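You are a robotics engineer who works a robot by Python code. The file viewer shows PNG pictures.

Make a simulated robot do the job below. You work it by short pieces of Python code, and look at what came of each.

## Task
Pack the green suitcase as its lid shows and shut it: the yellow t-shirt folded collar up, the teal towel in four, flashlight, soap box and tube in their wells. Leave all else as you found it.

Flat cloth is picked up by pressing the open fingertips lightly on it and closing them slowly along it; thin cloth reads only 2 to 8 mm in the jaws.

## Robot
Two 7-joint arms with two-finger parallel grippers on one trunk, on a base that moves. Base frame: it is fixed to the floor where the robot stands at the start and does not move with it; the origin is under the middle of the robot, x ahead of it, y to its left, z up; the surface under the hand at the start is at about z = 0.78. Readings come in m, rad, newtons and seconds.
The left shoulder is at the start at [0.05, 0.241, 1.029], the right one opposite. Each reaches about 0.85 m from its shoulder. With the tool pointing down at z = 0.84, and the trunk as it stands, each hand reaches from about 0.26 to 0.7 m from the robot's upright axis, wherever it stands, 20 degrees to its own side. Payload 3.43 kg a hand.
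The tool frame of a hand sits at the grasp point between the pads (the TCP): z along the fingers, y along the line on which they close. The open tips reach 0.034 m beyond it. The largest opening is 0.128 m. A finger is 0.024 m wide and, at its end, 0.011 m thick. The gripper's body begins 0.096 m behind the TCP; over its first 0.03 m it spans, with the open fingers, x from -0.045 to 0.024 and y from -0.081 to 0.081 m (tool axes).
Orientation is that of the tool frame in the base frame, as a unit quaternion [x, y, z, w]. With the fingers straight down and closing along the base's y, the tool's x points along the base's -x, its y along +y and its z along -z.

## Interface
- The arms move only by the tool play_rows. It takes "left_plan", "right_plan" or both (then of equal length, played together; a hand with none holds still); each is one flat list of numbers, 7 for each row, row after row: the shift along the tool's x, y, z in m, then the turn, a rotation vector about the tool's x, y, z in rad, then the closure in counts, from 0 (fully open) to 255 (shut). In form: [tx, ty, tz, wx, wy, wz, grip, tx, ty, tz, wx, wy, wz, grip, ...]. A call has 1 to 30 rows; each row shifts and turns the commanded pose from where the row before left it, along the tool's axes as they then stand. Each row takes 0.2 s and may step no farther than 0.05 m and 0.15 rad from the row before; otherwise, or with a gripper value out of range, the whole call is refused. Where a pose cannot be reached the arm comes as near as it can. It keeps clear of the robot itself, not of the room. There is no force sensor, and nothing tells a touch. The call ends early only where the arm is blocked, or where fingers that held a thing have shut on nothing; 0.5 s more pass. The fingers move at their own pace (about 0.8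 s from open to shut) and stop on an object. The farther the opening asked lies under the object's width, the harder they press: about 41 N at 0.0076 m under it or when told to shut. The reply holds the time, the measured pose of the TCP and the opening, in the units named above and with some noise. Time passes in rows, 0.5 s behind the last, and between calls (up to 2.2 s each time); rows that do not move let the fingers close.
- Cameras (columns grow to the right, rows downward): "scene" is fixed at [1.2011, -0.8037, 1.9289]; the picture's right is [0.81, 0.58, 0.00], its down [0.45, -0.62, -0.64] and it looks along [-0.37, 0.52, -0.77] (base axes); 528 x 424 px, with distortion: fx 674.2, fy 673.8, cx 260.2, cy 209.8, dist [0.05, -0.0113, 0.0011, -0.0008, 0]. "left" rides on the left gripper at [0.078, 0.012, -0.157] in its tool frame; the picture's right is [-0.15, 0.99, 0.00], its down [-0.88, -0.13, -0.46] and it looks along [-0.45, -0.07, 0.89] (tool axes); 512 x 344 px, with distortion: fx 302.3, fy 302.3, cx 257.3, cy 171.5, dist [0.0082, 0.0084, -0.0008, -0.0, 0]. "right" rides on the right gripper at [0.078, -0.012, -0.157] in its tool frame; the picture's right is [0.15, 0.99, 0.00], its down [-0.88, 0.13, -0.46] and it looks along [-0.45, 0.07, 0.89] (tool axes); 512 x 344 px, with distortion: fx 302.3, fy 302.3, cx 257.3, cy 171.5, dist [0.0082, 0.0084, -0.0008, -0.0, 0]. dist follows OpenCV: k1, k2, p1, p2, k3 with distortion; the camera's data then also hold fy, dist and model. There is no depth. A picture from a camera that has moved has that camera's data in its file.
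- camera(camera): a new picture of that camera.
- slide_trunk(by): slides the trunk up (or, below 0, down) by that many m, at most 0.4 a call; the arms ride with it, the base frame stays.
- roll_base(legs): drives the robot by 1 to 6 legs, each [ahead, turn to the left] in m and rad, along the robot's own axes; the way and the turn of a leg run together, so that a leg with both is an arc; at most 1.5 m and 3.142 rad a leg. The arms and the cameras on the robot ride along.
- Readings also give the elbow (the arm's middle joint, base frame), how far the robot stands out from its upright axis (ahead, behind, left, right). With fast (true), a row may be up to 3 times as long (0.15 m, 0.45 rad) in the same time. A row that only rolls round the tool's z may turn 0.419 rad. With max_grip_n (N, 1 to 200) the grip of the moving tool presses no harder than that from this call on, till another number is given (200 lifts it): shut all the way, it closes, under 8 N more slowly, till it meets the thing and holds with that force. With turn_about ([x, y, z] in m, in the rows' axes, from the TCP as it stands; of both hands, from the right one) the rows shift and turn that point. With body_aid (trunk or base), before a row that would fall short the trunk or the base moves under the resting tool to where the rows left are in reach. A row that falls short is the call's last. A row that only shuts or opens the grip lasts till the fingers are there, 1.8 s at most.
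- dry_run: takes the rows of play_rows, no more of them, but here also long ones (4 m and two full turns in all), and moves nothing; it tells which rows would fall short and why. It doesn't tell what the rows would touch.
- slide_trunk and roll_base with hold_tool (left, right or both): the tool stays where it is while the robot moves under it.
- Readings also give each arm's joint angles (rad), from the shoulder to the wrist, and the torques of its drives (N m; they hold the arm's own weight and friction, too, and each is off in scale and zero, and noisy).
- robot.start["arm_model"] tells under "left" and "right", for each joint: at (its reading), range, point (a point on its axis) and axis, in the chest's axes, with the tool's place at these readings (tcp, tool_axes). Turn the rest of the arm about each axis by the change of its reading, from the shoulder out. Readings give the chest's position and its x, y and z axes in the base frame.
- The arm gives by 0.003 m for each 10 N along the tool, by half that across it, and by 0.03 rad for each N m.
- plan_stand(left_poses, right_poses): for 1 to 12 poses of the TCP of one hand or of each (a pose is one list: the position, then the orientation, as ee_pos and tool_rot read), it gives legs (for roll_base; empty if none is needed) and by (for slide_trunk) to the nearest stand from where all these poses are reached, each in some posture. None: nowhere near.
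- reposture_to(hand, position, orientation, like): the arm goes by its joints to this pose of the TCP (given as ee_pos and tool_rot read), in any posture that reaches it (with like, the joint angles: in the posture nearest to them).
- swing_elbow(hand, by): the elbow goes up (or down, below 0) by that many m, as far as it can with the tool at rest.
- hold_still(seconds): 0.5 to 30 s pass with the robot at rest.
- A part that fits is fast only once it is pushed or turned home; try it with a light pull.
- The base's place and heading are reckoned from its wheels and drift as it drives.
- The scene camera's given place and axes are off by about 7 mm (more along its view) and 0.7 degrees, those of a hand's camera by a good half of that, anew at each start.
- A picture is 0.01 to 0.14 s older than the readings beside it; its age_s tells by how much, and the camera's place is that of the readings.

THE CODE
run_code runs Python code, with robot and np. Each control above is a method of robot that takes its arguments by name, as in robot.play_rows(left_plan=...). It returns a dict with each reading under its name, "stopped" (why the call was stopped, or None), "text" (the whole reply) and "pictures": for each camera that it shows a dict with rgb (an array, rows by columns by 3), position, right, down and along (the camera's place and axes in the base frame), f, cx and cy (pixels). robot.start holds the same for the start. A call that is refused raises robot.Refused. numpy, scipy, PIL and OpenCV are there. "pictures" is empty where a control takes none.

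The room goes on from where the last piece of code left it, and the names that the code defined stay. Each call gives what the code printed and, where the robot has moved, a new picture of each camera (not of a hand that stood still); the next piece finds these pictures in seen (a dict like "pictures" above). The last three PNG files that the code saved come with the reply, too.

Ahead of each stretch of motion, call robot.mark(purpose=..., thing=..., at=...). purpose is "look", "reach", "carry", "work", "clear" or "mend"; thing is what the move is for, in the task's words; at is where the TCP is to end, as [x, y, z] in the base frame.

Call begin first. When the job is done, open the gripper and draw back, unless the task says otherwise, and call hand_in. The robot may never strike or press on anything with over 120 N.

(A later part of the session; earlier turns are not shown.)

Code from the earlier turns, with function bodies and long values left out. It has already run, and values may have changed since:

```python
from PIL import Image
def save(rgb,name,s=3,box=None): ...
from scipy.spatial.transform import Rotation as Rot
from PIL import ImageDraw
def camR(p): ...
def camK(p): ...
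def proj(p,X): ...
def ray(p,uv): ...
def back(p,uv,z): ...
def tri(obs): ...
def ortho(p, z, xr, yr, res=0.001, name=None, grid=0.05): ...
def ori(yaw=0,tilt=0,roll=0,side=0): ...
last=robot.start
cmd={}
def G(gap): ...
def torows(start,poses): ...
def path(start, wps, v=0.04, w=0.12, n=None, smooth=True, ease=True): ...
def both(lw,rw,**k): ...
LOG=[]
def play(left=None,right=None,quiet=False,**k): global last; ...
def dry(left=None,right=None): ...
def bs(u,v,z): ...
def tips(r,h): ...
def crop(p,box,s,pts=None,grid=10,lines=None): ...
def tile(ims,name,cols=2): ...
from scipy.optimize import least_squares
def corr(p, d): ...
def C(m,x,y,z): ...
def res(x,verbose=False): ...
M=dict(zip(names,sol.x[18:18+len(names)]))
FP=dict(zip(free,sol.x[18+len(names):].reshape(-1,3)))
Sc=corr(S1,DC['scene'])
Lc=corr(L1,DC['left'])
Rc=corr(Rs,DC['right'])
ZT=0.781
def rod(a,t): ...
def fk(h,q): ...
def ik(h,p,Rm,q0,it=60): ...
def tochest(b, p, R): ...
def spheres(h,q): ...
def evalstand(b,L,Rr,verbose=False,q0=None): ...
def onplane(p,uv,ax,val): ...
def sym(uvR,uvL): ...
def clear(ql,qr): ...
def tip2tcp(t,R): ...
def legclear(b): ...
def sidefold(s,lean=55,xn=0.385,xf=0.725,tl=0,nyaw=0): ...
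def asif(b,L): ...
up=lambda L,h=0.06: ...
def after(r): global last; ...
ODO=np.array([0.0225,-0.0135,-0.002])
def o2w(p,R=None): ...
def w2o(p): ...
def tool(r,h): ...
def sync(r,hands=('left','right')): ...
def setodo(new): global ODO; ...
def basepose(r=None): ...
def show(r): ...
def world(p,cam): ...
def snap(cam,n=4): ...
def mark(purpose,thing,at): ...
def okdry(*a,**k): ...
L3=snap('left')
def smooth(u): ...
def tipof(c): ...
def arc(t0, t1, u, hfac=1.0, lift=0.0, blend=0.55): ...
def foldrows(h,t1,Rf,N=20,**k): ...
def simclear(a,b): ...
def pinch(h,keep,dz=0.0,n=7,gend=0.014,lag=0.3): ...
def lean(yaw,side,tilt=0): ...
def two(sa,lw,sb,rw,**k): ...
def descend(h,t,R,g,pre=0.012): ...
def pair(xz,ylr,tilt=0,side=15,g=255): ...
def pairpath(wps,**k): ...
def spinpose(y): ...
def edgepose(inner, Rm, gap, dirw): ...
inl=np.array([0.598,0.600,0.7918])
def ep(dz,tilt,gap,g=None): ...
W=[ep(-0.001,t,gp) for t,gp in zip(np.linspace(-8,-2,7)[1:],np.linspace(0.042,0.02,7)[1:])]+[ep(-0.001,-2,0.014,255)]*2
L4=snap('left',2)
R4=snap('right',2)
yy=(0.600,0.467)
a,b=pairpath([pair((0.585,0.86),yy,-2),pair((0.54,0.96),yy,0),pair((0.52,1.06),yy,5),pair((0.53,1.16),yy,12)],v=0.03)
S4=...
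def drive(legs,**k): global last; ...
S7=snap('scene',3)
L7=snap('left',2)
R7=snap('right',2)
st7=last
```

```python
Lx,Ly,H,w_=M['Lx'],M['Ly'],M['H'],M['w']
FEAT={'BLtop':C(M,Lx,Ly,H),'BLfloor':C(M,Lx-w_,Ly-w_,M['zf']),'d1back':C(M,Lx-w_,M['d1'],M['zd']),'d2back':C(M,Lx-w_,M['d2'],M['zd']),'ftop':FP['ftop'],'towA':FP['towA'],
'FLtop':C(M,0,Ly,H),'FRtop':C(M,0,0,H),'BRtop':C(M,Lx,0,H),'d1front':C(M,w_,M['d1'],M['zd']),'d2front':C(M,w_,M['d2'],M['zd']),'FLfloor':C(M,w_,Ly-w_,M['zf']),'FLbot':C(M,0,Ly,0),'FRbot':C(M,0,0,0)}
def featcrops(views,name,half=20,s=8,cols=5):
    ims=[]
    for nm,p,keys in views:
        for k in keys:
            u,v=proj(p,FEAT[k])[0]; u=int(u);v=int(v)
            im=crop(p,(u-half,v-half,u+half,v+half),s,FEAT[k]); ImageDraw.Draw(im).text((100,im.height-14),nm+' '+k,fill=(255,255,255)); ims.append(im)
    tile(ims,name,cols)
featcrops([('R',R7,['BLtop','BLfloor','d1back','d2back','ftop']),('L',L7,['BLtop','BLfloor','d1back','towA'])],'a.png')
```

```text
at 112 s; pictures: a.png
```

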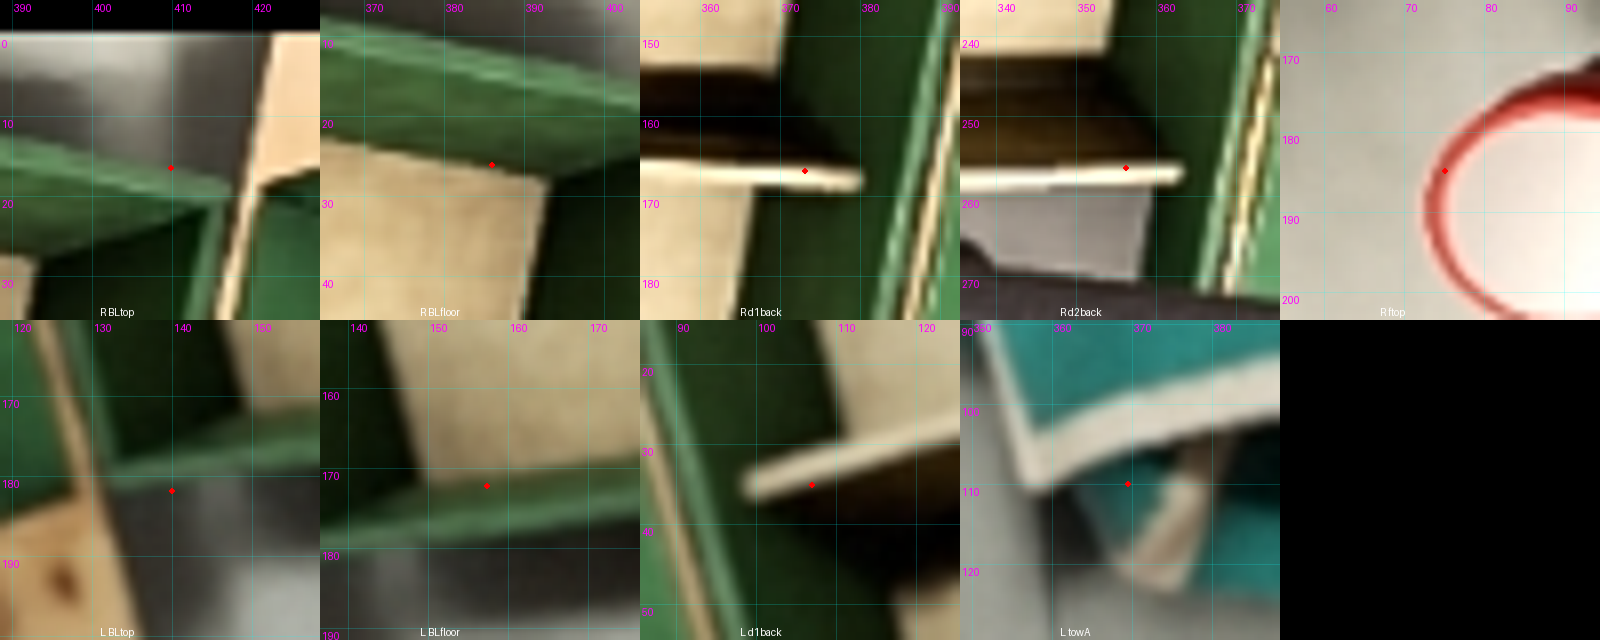

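```python
def register(obs,apply=True):
    global ODO
    o0=ODO.copy()
    def f(x):
        global ODO
        ODO=x; return np.concatenate([proj(world(p['raw'],p['cam']),FEAT[k] if isinstance(k,str) else k)[0]-uv for p,k,uv in obs])
    s=least_squares(f,o0,x_scale=0.01); ODO=o0; print('odo',s.x,'res',np.round(s.fun,1))
    if apply: setodo(s.x); print('base',np.round(basepose(),3))
register([(R7,'BLtop',(417.5,18.8)),(R7,'BLfloor',(393,28)),(R7,'d1back',(380.3,168.2)),(R7,'d2back',(363.3,257.2)),(R7,'ftop',(91.5,189.5)),(L7,'BLtop',(130.8,181.8)),(L7,'BLfloor',(149.5,172.3)),(L7,'d1back',(98.3,35.3)),(L7,'towA',(357,110.8))])
print(tipof(cmd['left']),tipof(cmd['right']))
L7=world(L7['raw'],'left'); R7=world(R7['raw'],'right')
print('hem corner L',tri([(L7,(334,123)),(R7,(207,22))]))
print(onplane(S7,[(222,141),(199,130),(214,139)],1,-0.03))
```

```text
odo [ 0.0034 -0.0077 -0.0061] res [ 0.5  0.8  0.6  0.9  0.8  0.2  0.8  0.  -0.9 -1.1  1.1  0.1  0.4  0.  -0.3  1.   0.2 -1.2]
base [ 0.11   0.074 -1.383  1.099]
[0.5592 0.1319 1.1605] [0.5546 0.0011 1.159 ]
hem corner L (array([0.5226, 0.1507, 0.8459]), [[-10.0, -2.5], [-9.7, -6.5]])
[[ 0.5765 -0.03    0.9481]
 [ 0.5156 -0.03    0.9454]
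 [ 0.5552 -0.03    0.9417]]
at 112 s; pictures: none, as the robot has not moved
```

```python
yy=(0.1335,0.002)
a,b=pairpath([pair((0.72,1.125),yy,28),pair((0.86,1.095),yy,45),pair((0.895,1.08),yy,49)],v=0.022,w=0.06)
simclear(a,b)
if okdry(a,b):
    play(a,b)
    L8=snap('left',1);R8=snap('right',1);S8=snap('scene',1)
    tile([crop(L8,(200,0,512,240),2.6,grid=20),crop(R8,(0,0,312,240),2.6,grid=20)],'a.png')
    crop(S8,(270,40,470,240),5,grid=0).save('b.png')
```

```text
model: ik err 0.000, arms 0.023, chest 0.182, min elbow 0.83
every row is in reach
left pos [0.8709 0.1419 1.101 ] err [ 0.7 -0.4 -0.5] rot err 0.005 gap 0.0054 q [1.958, 0.269, -1.827, 0.923, -1.508, 0.845, -0.929]
right pos [ 0.8708 -0.0067  1.1008] err [ 0.6  0.1 -0.7] rot err 0.005 gap 0.0065 q [1.876, 0.201, -1.653, 0.824, -1.593, 0.911, -1.016]
t 116.0 stopped None base [ 0.11   0.074 -1.383  1.1  ]
at 117 s; pictures: scene, right, left, a.png, b.png
```

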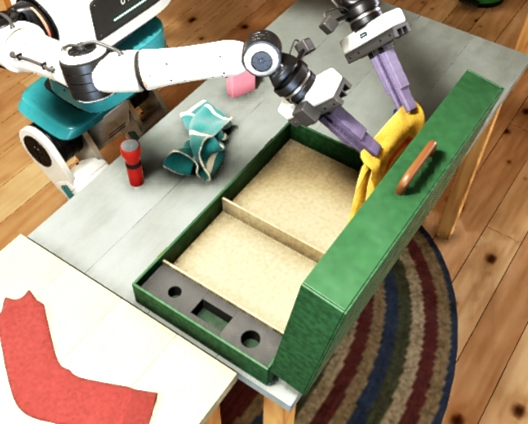

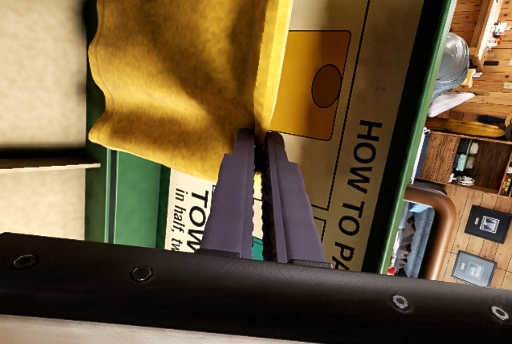

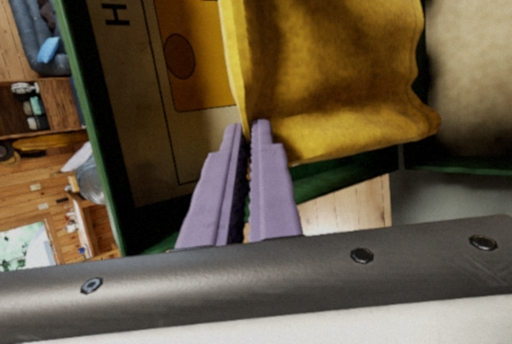

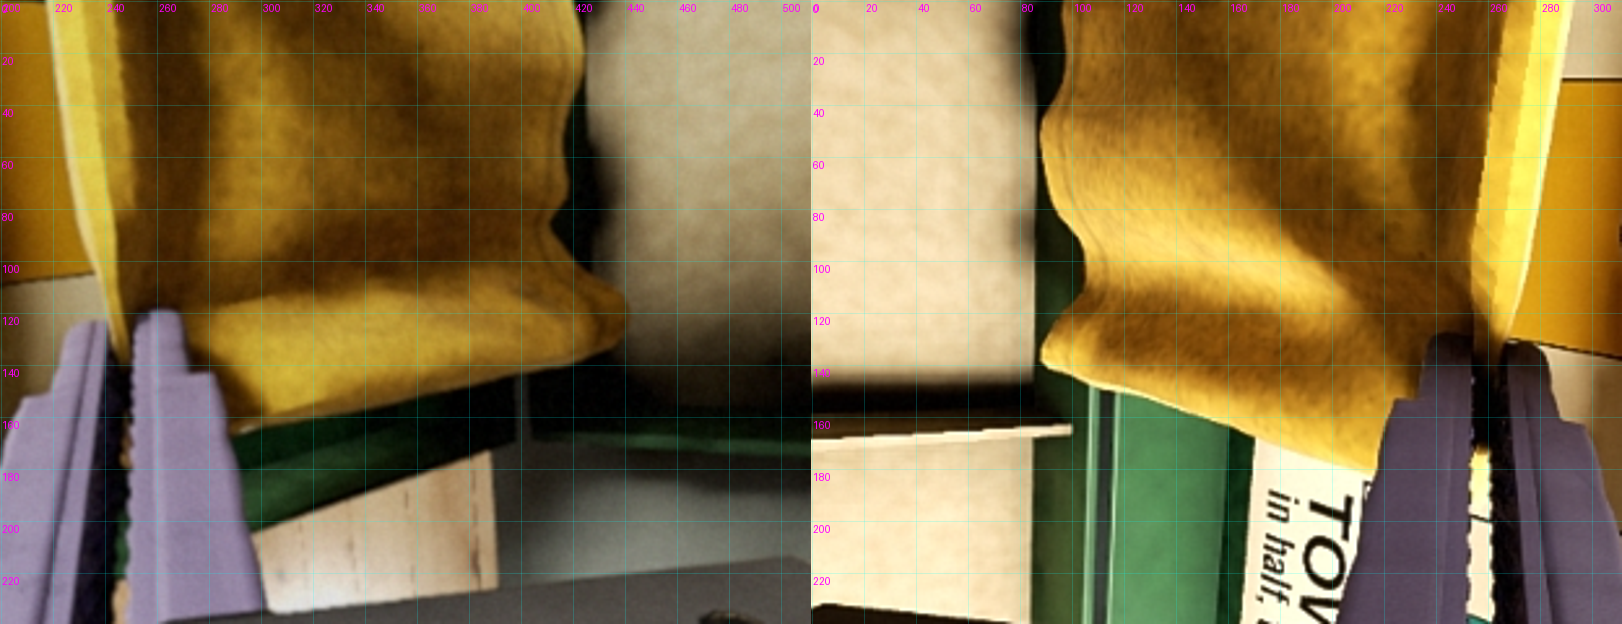

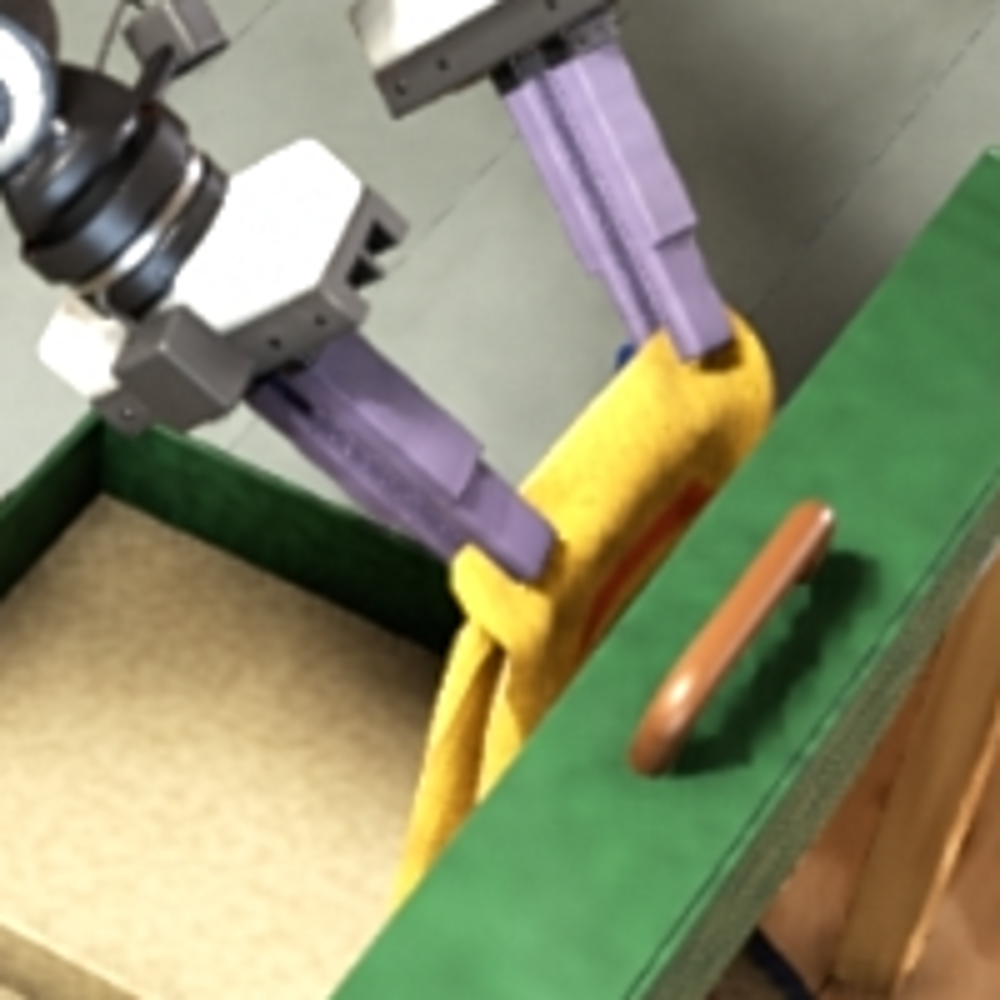

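```python
for z in (0.865,0.88):
    print(back(L8,[(440,120),(412,85),(424,20)],z),'\n',back(R8,[(88,137),(105,105),(88,50),(97,20)],z))
print(tri([(L8,(424,20)),(R8,(88,50))]))
```

```text
[[0.8614 0.1515 0.865 ]
 [0.8875 0.1135 0.865 ]
 [0.8747 0.0544 0.865 ]] 
 [[ 0.8768 -0.0276  0.865 ]
 [ 0.8933  0.0076  0.865 ]
 [ 0.8751  0.0598  0.865 ]
 [ 0.883   0.0899  0.865 ]]
[[0.8557 0.1498 0.88  ]
 [0.8807 0.1135 0.88  ]
 [0.8684 0.057  0.88  ]] 
 [[ 0.8706 -0.0251  0.88  ]
 [ 0.8864  0.0085  0.88  ]
 [ 0.869   0.0584  0.88  ]
 [ 0.8765  0.0872  0.88  ]]
(array([0.8665, 0.0579, 0.8852]), [[-0.3, 0.1], [-0.3, -0.1]])
at 117 s; pictures: none, as the robot has not moved
```

```python
a,b=pairpath([pair((0.892,1.04),yy,48),pair((0.888,1.008),yy,47)],v=0.02)
for xz,t in [((0.858,0.987),46),((0.822,0.962),45),((0.79,0.937),44),((0.775,0.925),43)]:
    w=pair(xz,yy,t); a.append(w[0]); b.append(w[1])
if okdry(a,b):
    play(a,b)
    L8=snap('left',1);R8=snap('right',1);S8=snap('scene',1)
    tile([crop(L8,(200,0,512,240),2.6,grid=20),crop(R8,(0,0,312,240),2.6,grid=20)],'a.png')
    crop(S8,(250,80,420,250),6,grid=0).save('b.png')
```

```text
every row is in reach
left pos [0.7527 0.1416 0.949 ] err [ 0.1 -0.7 -0. ] rot err 0.005 gap 0.0054 q [1.963, 0.499, -2.061, 1.642, -1.941, 0.737, -0.234]
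right pos [ 0.753  -0.0071  0.9483] err [ 0.4 -0.3 -0.7] rot err 0.007 gap 0.0065 q [1.808, 0.508, -1.855, 1.599, -1.988, 0.826, -0.36]
t 119.2 stopped None base [ 0.11   0.074 -1.383  1.1  ]
at 120 s; pictures: scene, right, left, a.png, b.png
```

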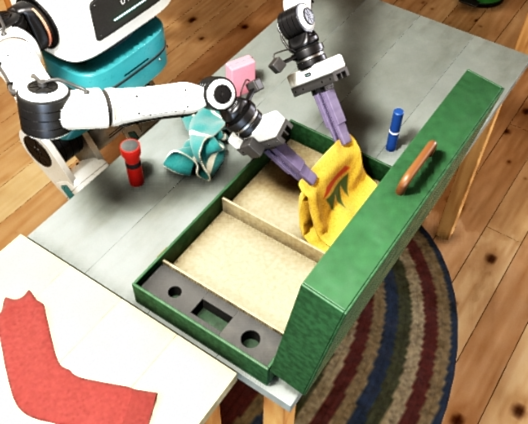

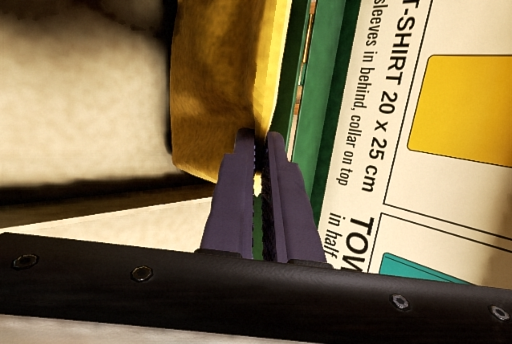

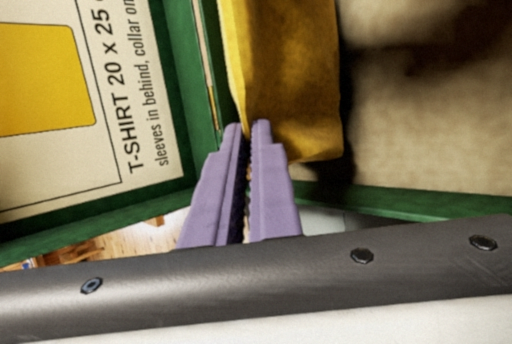

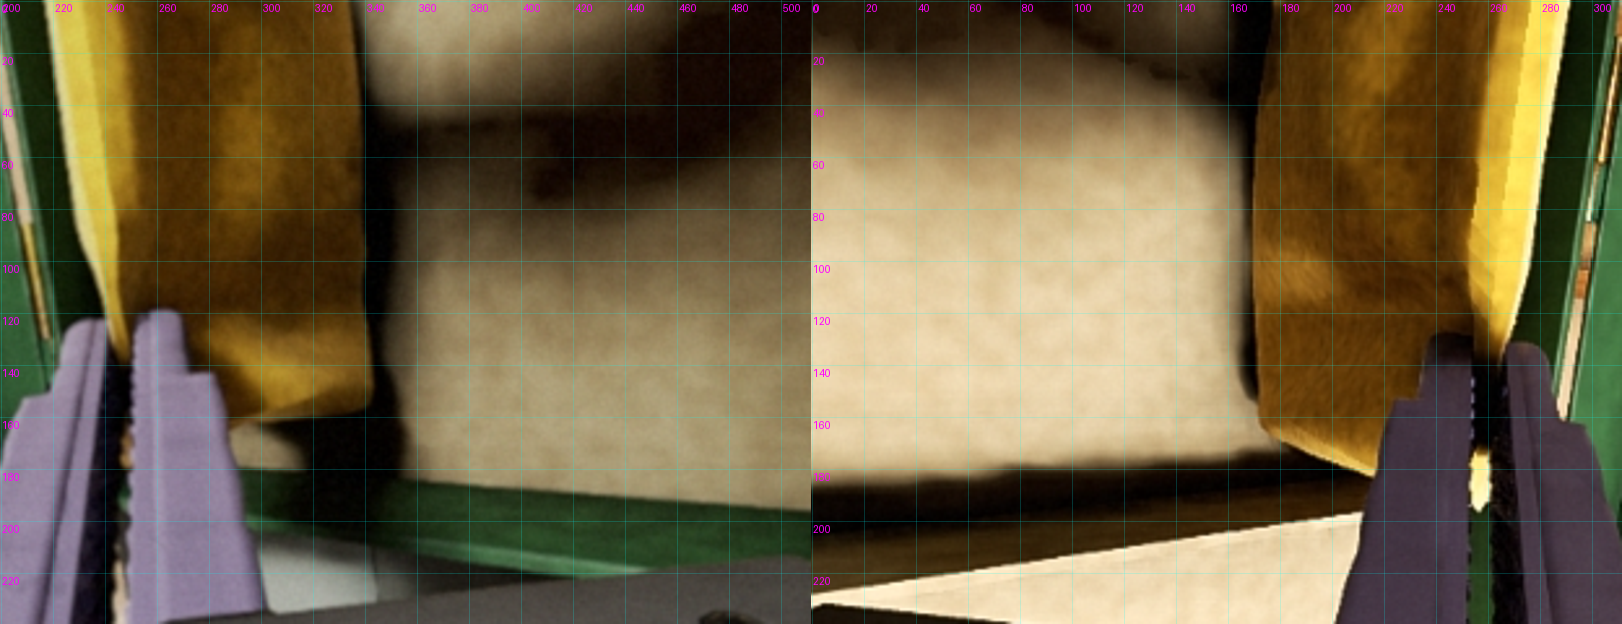

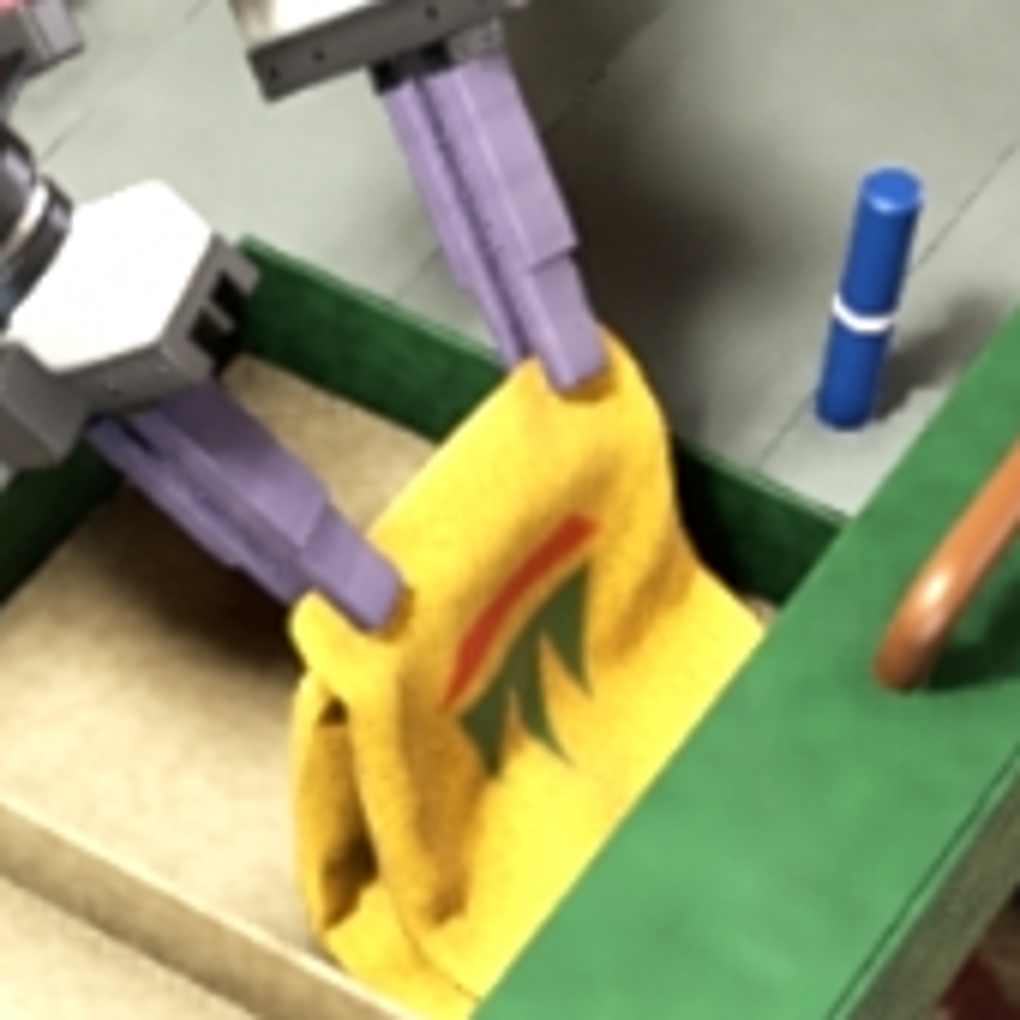

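```python
a,b=pairpath([pair((0.725,0.888),yy,41),pair((0.685,0.848),yy,38),pair((0.667,0.822),yy,36)],v=0.018)
if okdry(a,b):
    play(a,b)
    L8=snap('left',2);R8=snap('right',2);S8=snap('scene',2)
    ortho(R8,ZT+0.025,(0.58,0.96),(-0.1,0.24),0.0005,'t1.jpg');ortho(L8,ZT+0.025,(0.58,0.96),(-0.1,0.24),0.0005,'t2.jpg'); tile([Image.open('t2.jpg'),Image.open('t1.jpg')],'a.png')
    crop(S8,(220,100,400,270),6,grid=0).save('b.png')
```

```text
every row is in reach
left pos [0.6477 0.1417 0.848 ] err [ 0.  -0.6 -0.6] rot err 0.007 gap 0.0054 q [1.845, 0.578, -2.122, 1.974, -2.257, 0.819, 0.138]
right pos [ 0.6485 -0.0058  0.8484] err [ 0.8  1.  -0.2] rot err 0.003 gap 0.0065 q [1.684, 0.604, -1.923, 1.929, -2.227, 0.897, -0.054]
t 122.3 stopped None base [ 0.11   0.074 -1.383  1.099]
at 123 s; pictures: scene, right, left, a.png, b.png
```

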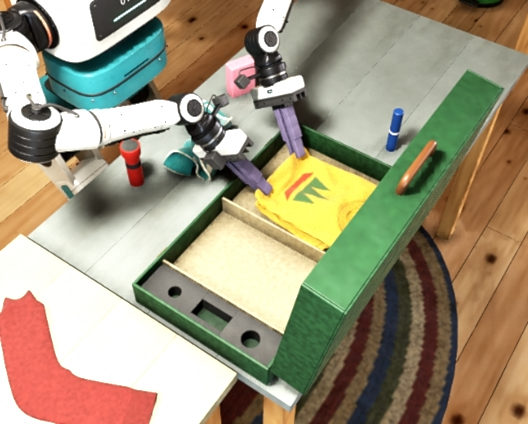

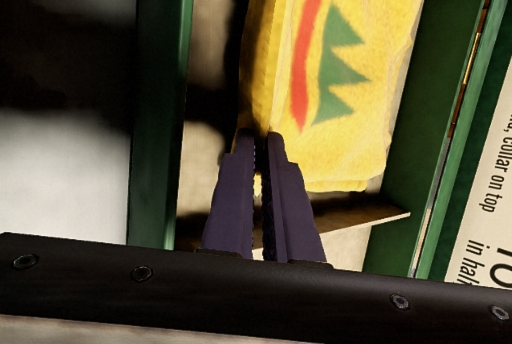

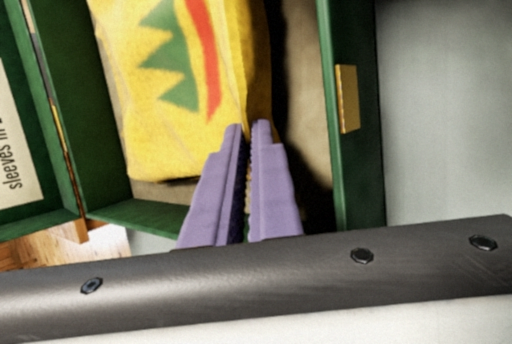

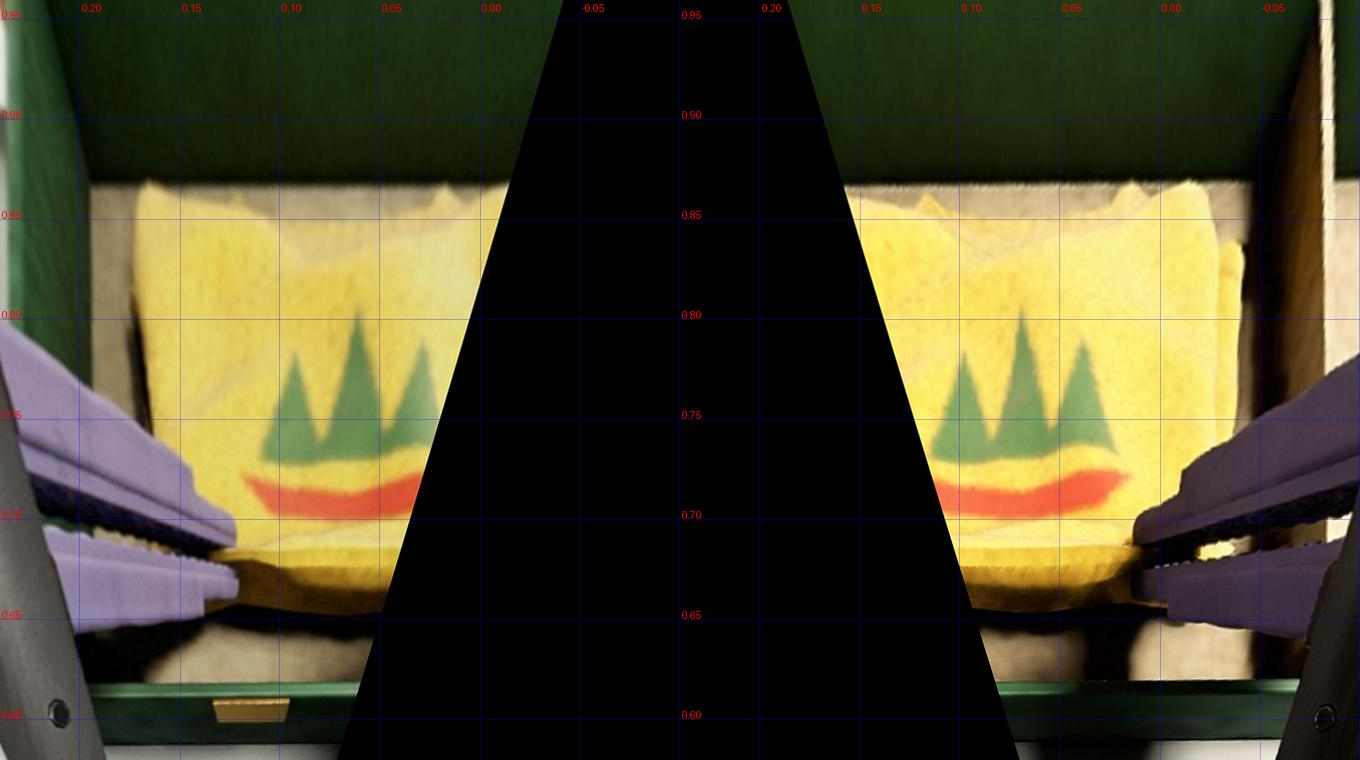

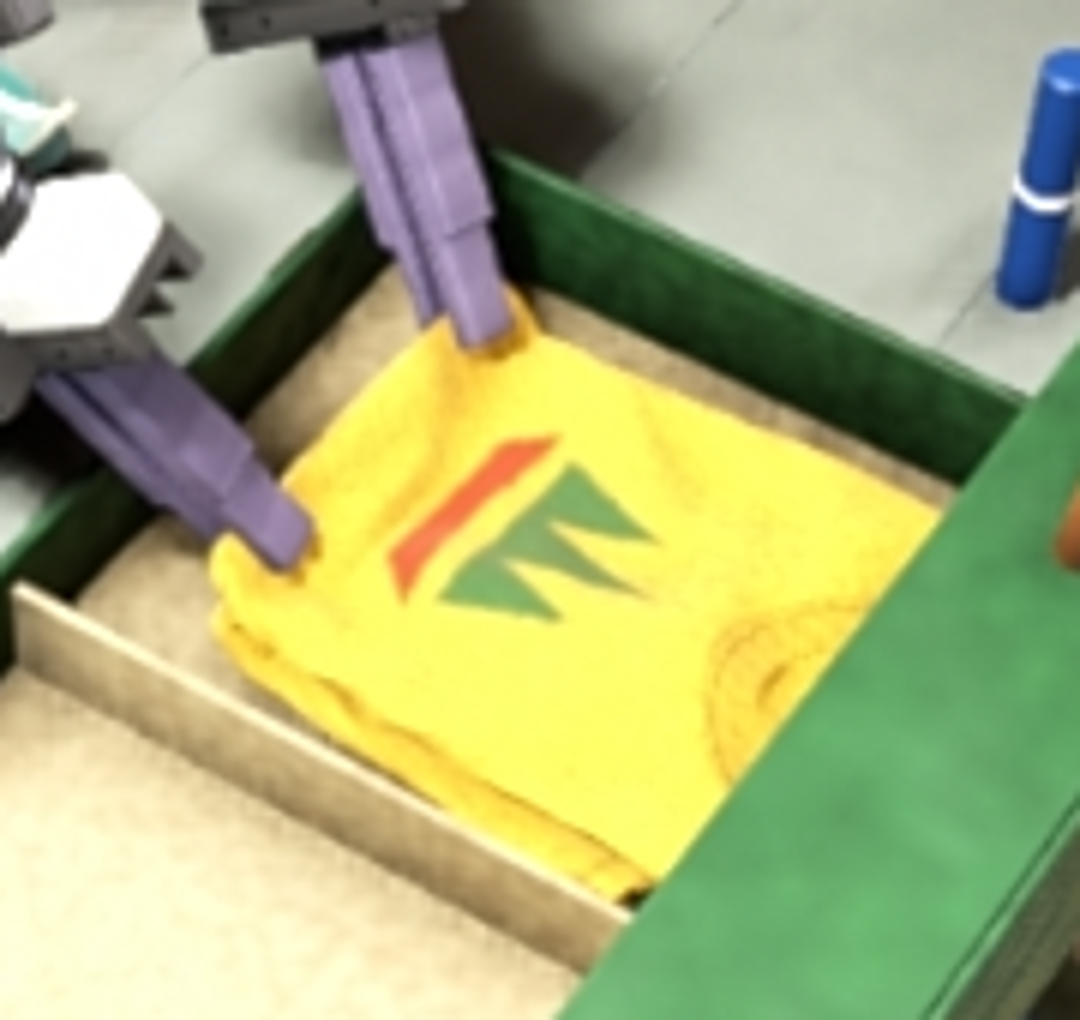

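```python
tile([crop(R7,(60,0,210,150),5.5),crop(L7,(305,0,455,150),5.5)],'a.png')
tile([crop(Lc,(95,0,340,200),4),crop(Sc,(150,90,245,190),8)],'b.png')
tile([crop(L3,(0,80,90,250),5),crop(Rc,(410,150,512,270),7)],'c.png')
```

```text
at 123 s; pictures: a.png, b.png, c.png
```

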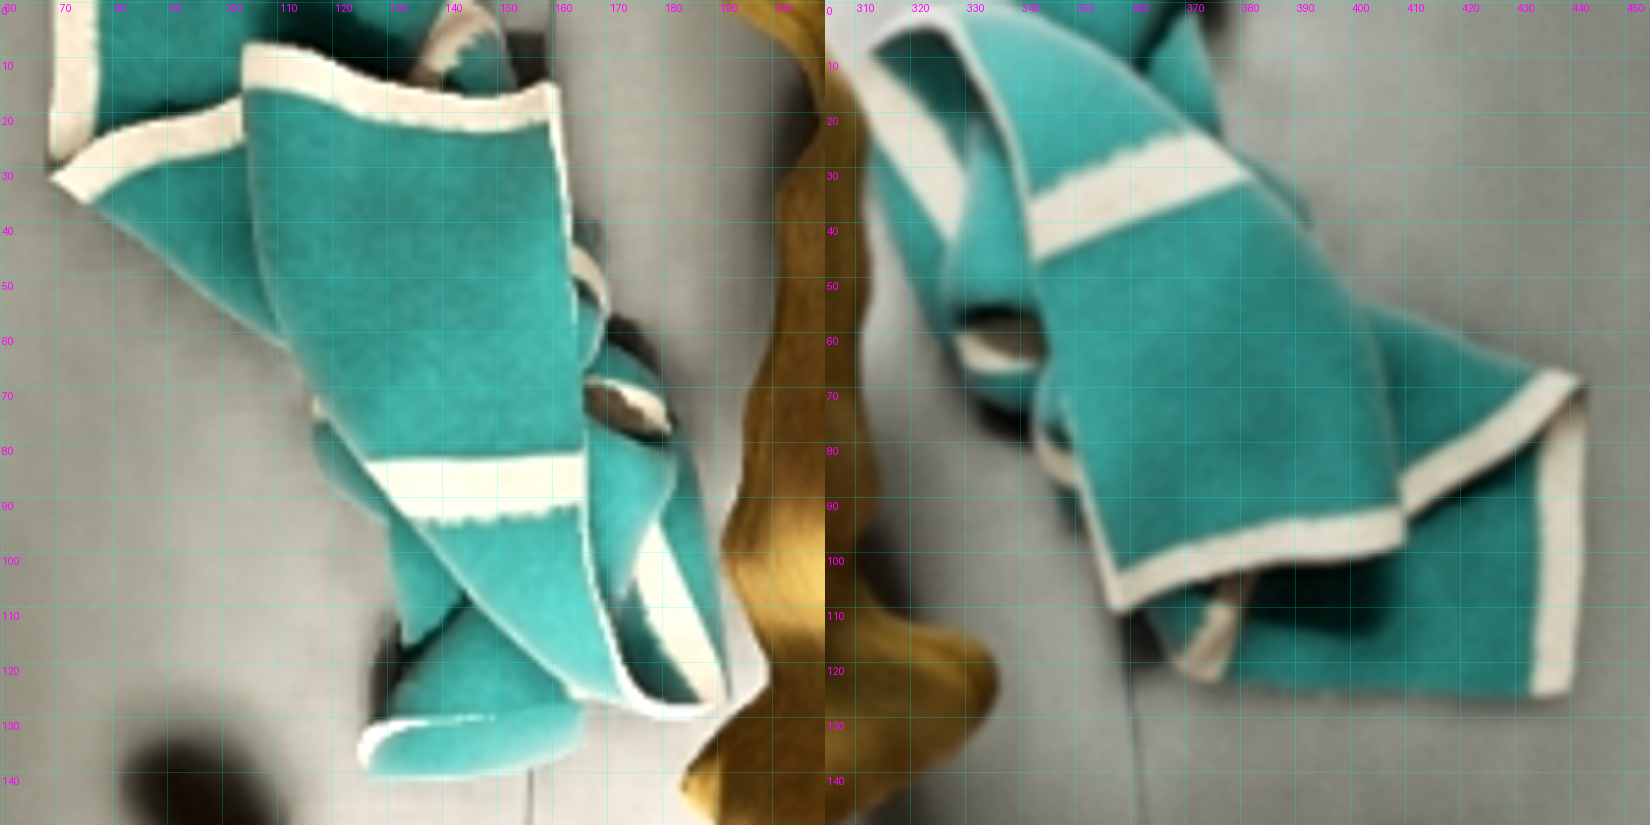

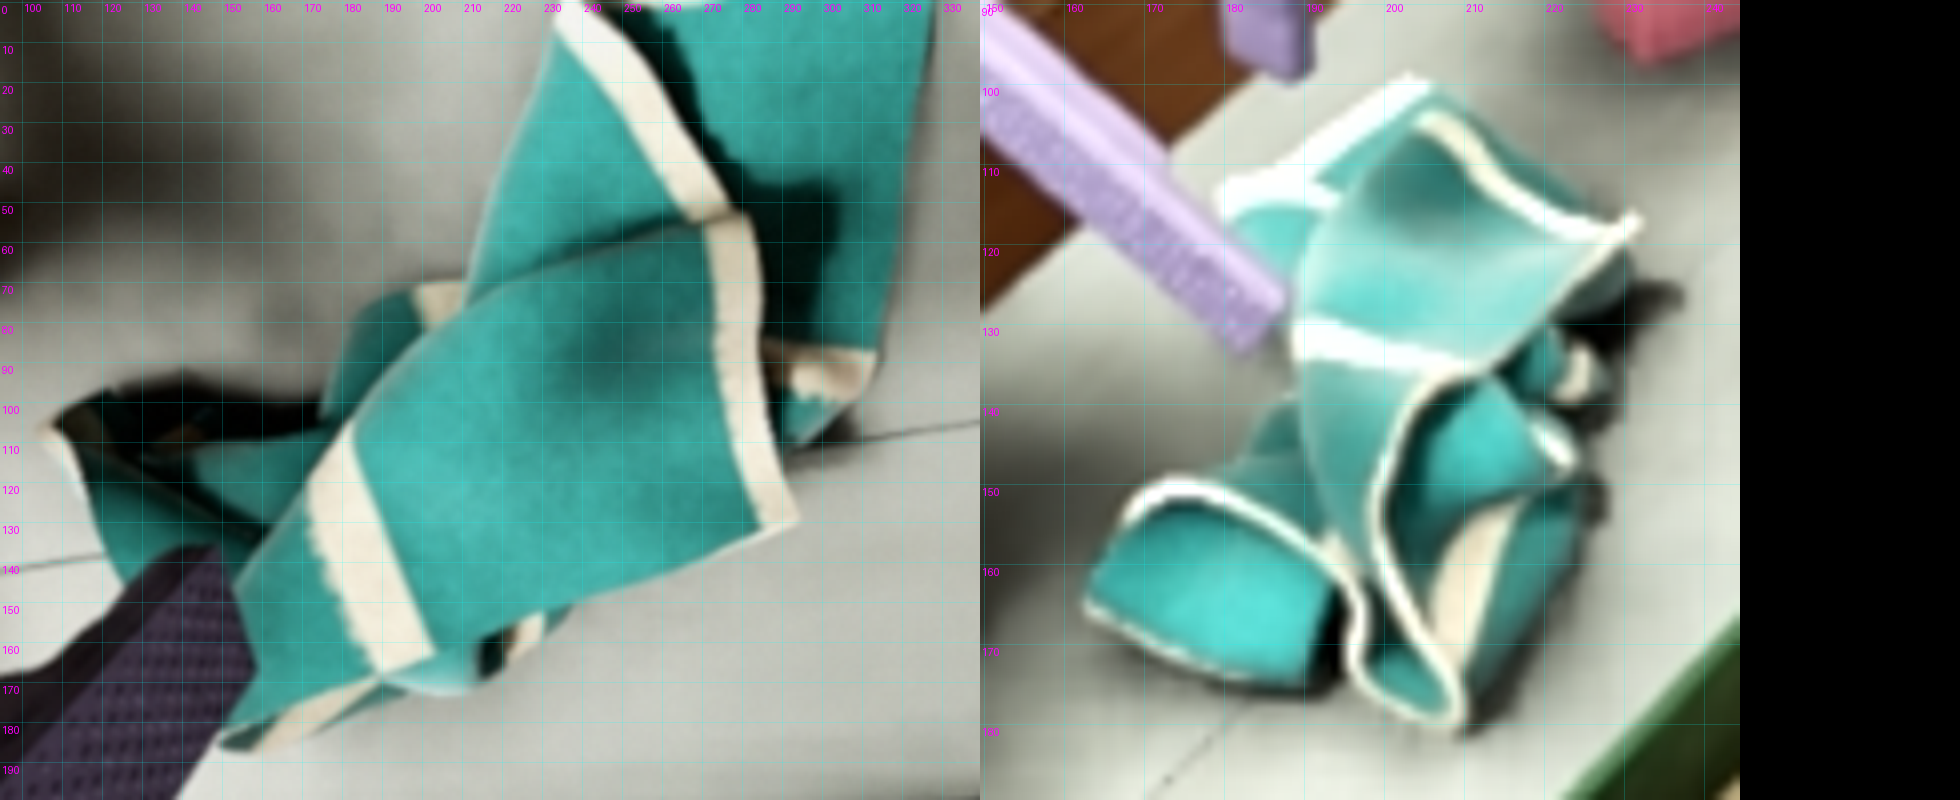

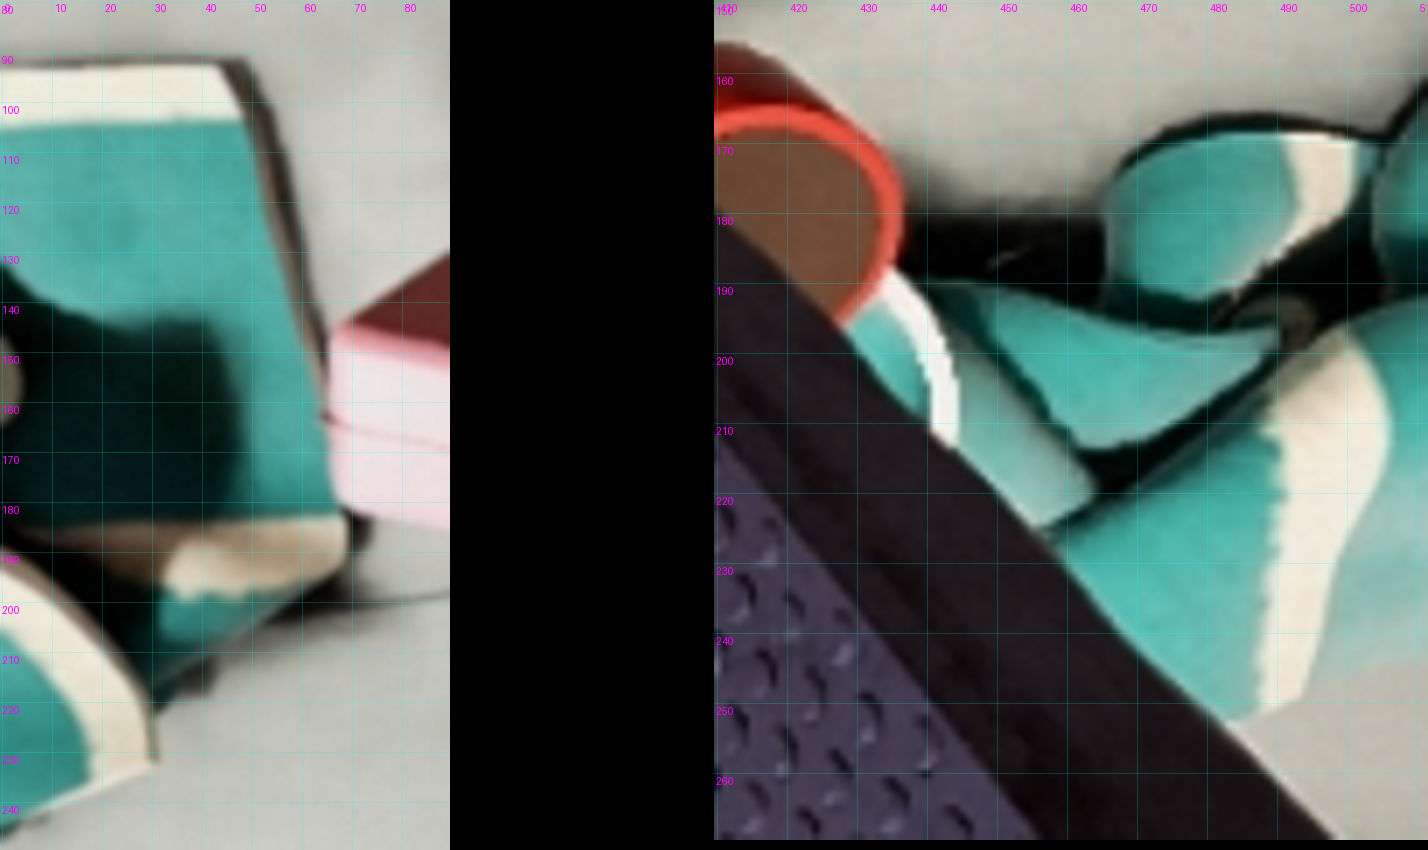

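```python
print('A',tri([(R7,(161,14.5)),(L7,(357,110.8)),(Lc,(294.5,130.5)),(Sc,(232,116.2)),(L3,(30,232))]))
print('A band inner',tri([(R7,(159,22)),(L7,(357.5,104)),(Lc,(284.5,131.5)),(L3,(18,236))]))
print('fold1',tri([(R7,(104,8)),(L7,(409.5,98.5)),(Lc,(280,53)),(Sc,(205.5,103))]))
print('stripe at side edge',tri([(R7,(165,82)),(L7,(343,47)),(Lc,(203,163))]))
print('B',tri([(L7,(440,125)),(Sc,(203,99)),(L3,(43,92))]))
print('B side at stripe',tri([(L7,(377,123)),(Lc,(313,87)),(L3,(68,183))]))
print('fold2',tri([(R7,(68,32)),(L7,(442,69)),(Sc,(179,113))]))
print('C?',tri([(R7,(126,139)),(Lc,(104,107)),(Sc,(162.5,165))]))
ortho(L7,0.80,(0.3,0.56),(-0.05,0.33),0.0004,'a.png')
```

```text
A (array([0.4695, 0.1439, 0.8317]), [[-0.3, 1.5], [0.2, -0.7], [1.0, 0.7], [-0.0, -0.6], [2.2, -0.3]])
A band inner (array([0.4677, 0.1335, 0.8372]), [[0.1, 0.4], [0.4, -0.5], [1.4, 1.3], [-0.2, -1.0]])
fold1 (array([0.3922, 0.1388, 0.8345]), [[-0.1, 0.9], [0.6, -0.7], [3.2, 1.3], [-0.4, 0.2]])
stripe at side edge (array([0.4807, 0.0475, 0.8573]), [[0.1, 0.4], [0.4, -0.5], [1.2, 0.3]])
B (array([0.3416, 0.1908, 0.7876]), [[-0.8, -1.5], [0.1, -0.8], [1.7, -0.7]])
B side at stripe (array([0.4372, 0.1725, 0.7913]), [[-0.1, -0.7], [1.4, 1.0], [-0.5, -1.1]])
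fold2 (array([0.3351, 0.105 , 0.7968]), [[0.5, 0.3], [0.9, -0.3], [0.3, 0.1]])
C? (array([ 0.4201, -0.0558,  0.8039]), [[0.6, 2.9], [2.8, -1.9], [0.6, -0.9]])
at 123 s; pictures: a.png
```

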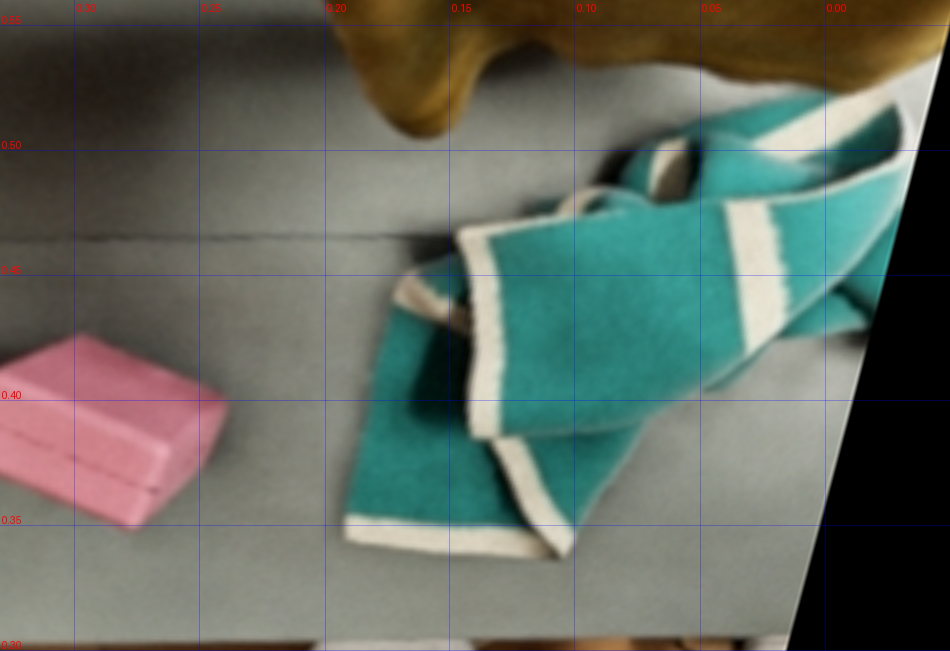

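```python
def graspA(beta,alpha):
    be,al=np.radians([beta,alpha]); u=np.array([1.,0,0]); v=np.array([0,-1.,0])
    hdir=np.cos(be)*v-np.sin(be)*u; z=np.sin(al)*hdir+[0,0,-np.cos(al)]; x=-(np.cos(be)*u+np.sin(be)*v)
    return Rot.from_matrix(np.c_[x,np.cross(z,x),z])
TA=np.array([0.452,0.124,0.827]); RB=lean(90,0)
qn={h:np.array(last[h+'_joint angles']) for h in ('left','right')}
for b in [(0.05,0.075,0,1.1),(0.045,0.07,12,1.1),(0.037,0.066,25,1.1),(0.02,0.055,40,1.1)]:
    for beta,alpha in [(35,45),(45,45),(55,45),(65,45),(45,52),(60,52),(75,52)]:
        RA=graspA(beta,alpha); zA=RA.apply([0,0,1])
        Lw=[([0.52,0.2,1.0],lean(90,-15,10)),([0.40,0.19,0.95],RB),([0.37,0.172,0.817],RB),([0.37,0.172,0.817],RB)]
        Rw=[([0.54,0.02,1.0],lean(-90,15,10)),([0.5,0.12,0.95],lean(-70,0,-20)),(tip2tcp(TA-0.06*zA,RA),RA),(tip2tcp(TA,RA),RA)]
        e=evalstand(b,Lw,Rw,q0=qn); r=robot.dry_run(left_plan=torows(cmd['left'],asif(b,Lw)),right_plan=torows(cmd['right'],asif(b,Rw)))
        print(b,beta,alpha,np.round(e,3),r['text'][:150])
```

```text
(0.05, 0.075, 0, 1.1) 35 45 [ 0.098 -0.014  0.09   0.818] right hand would fall short: row 3, 4 (row 3: the arm would meet the robot's body; short by 0.064 m and 0.628 rad; no clear posture reaches the last p
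(0.05, 0.075, 0, 1.1) 45 45 [ 0.093 -0.001  0.09   0.723] right hand would fall short: row 3, 4 (row 3: the arm would meet the robot's body; short by 0.058 m and 0.506 rad; no clear posture reaches the last p
(0.05, 0.075, 0, 1.1) 55 45 [0.086 0.011 0.09  0.631] right hand would fall short: row 3, 4 (row 3: the arm would meet the robot's body; short by 0.053 m and 0.419 rad; no clear posture reaches the last p
(0.05, 0.075, 0, 1.1) 65 45 [0.076 0.017 0.09  0.541] right hand would fall short: row 3, 4 (row 3: the arm would meet the robot's body; short by 0.048 m and 0.349 rad; no clear posture reaches the last p
(0.05, 0.075, 0, 1.1) 45 52 [ 0.122 -0.005  0.09   0.737] right hand would fall short: row 3, 4 (row 3: the arm would meet the robot's body; short by 0.069 m and 0.611 rad; no clear posture reaches the last p
(0.05, 0.075, 0, 1.1) 60 52 [0.109 0.013 0.09  0.598] right hand would fall short: row 3, 4 (row 3: the arm is stretched; short by 0.062 m and 0.506 rad; no clear posture reaches the last pose from here; 
(0.05, 0.075, 0, 1.1) 75 52 [0.089 0.025 0.09  0.474] right hand would fall short: row 3, 4 (row 3: the arm is stretched; short by 0.055 m and 0.436 rad; no clear posture reaches the last pose from here; 
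(0.045, 0.07, 12, 1.1) 35 45 [ 0.051 -0.     0.11   0.668] right hand would fall short: row 3, 4 (row 3: joint 6 at its end (1 is at the shoulder); short by 0.033 m and 0.314 rad; no clear posture reaches the 
(0.045, 0.07, 12, 1.1) 45 45 [0.048 0.008 0.11  0.59 ] right hand would fall short: row 3, 4 (row 3: joint 6 at its end (1 is at the shoulder); short by 0.03 m and 0.262 rad; no clear posture reaches the l
(0.045, 0.07, 12, 1.1) 55 45 [0.045 0.013 0.11  0.521] right hand would fall short: row 3, 4 (row 3: joint 6 at its end (1 is at the shoulder); short by 0.027 m and 0.209 rad; no clear posture reaches the 
(0.045, 0.07, 12, 1.1) 65 45 [0.038 0.025 0.11  0.502] right hand would fall short: row 3, 4 (row 3: joint 6 at its end (1 is at the shoulder); short by 0.023 m and 0.175 rad; no clear posture reaches the 
(0.045, 0.07, 12, 1.1) 45 52 [0.078 0.004 0.11  0.625] right hand would fall short: row 3, 4 (row 3: joint 6 at its end (1 is at the shoulder); short by 0.043 m and 0.384 rad; no clear posture reaches the 
(0.045, 0.07, 12, 1.1) 60 52 [0.071 0.015 0.11  0.567] right hand would fall short: row 3, 4 (row 3: joint 6 at its end (1 is at the shoulder); short by 0.038 m and 0.297 rad; no clear posture reaches the 
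(0.045, 0.07, 12, 1.1) 75 52 [0.055 0.025 0.11  0.53 ] right hand would fall short: row 3, 4 (row 3: joint 3, 6 at its end (1 is at the shoulder); short by 0.029 m and 0.227 rad; no clear posture reaches t
(0.037, 0.066, 25, 1.1) 35 45 [0.014 0.008 0.122 0.706] right hand would fall short: row 3 (row 3: joint 3, 6 at its end (1 is at the shoulder); short by 0.005 m and 0.052 rad; another posture of the arm re
(0.037, 0.066, 25, 1.1) 45 45 [0.015 0.015 0.122 0.686] right hand would fall short: row 3 (row 3: joint 3, 6 at its end (1 is at the shoulder); short by 0.005 m and 0.052 rad; another posture of the arm re
(0.037, 0.066, 25, 1.1) 55 45 [0.012 0.023 0.122 0.666] right hand would fall short: row 3 (row 3: joint 3, 6 at its end (1 is at the shoulder); short by 0.003 m and 0.035 rad; another posture of the arm re
(0.037, 0.066, 25, 1.1) 65 45 [0.005 0.025 0.122 0.643] every row is in reach
(0.037, 0.066, 25, 1.1) 45 52 [0.045 0.018 0.122 0.719] right hand would fall short: row 3, 4 (row 3: joint 3, 6 at its end (1 is at the shoulder); short by 0.022 m and 0.192 rad; another posture of the arm
(0.037, 0.066, 25, 1.1) 60 52 [0.038 0.025 0.122 0.685] right hand would fall short: row 3, 4 (row 3: joint 3, 6 at its end (1 is at the shoulder); short by 0.017 m and 0.14 rad; another posture of the arm 
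(0.037, 0.066, 25, 1.1) 75 52 [0.022 0.025 0.122 0.648] right hand would fall short: row 3 (row 3: joint 6 at its end (1 is at the shoulder); short by 0.01 m and 0.087 rad; another posture of the arm reache
(0.02, 0.055, 40, 1.1) 35 45 [0.003 0.008 0.126 0.7  ] left hand would fall short: row 1, 2 (row 1: the arm would meet the robot's body; short by 0.014 m and 0.035 rad; the last pose is in reach with the t
(0.02, 0.055, 40, 1.1) 45 45 [0.003 0.015 0.126 0.7  ] left hand would fall short: row 1, 2 (row 1: the arm would meet the robot's body; short by 0.014 m and 0.035 rad; the last pose is in reach with the t
(0.02, 0.055, 40, 1.1) 55 45 [0.003 0.023 0.126 0.7  ] left hand would fall short: row 1, 2 (row 1: the arm would meet the robot's body; short by 0.014 m and 0.035 rad; the last pose is in reach with the t
(0.02, 0.055, 40, 1.1) 65 45 [0.003 0.025 0.126 0.7  ] left hand would fall short: row 1, 2 (row 1: the arm would meet the robot's body; short by 0.014 m and 0.035 rad; the last pose is in reach with the t
(0.02, 0.055, 40, 1.1) 45 52 [0.018 0.024 0.126 0.7  ] left hand would fall short: row 1, 2 (row 1: the arm would meet the robot's body; short by 0.014 m and 0.035 rad; the last pose is in reach with the t
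(0.02, 0.055, 40, 1.1) 60 52 [0.131 0.025 0.126 0.7  ] left hand would fall short: row 1, 2 (row 1: the arm would meet the robot's body; short by 0.014 m and 0.035 rad; the last pose is in reach with the t
(0.02, 0.055, 40, 1.1) 75 52 [0.003 0.025 0.126 0.7  ] left hand would fall short: row 1, 2 (row 1: the arm would meet the robot's body; short by 0.014 m and 0.035 rad; the last pose is in reach with the t
at 123 s; pictures: scene
```

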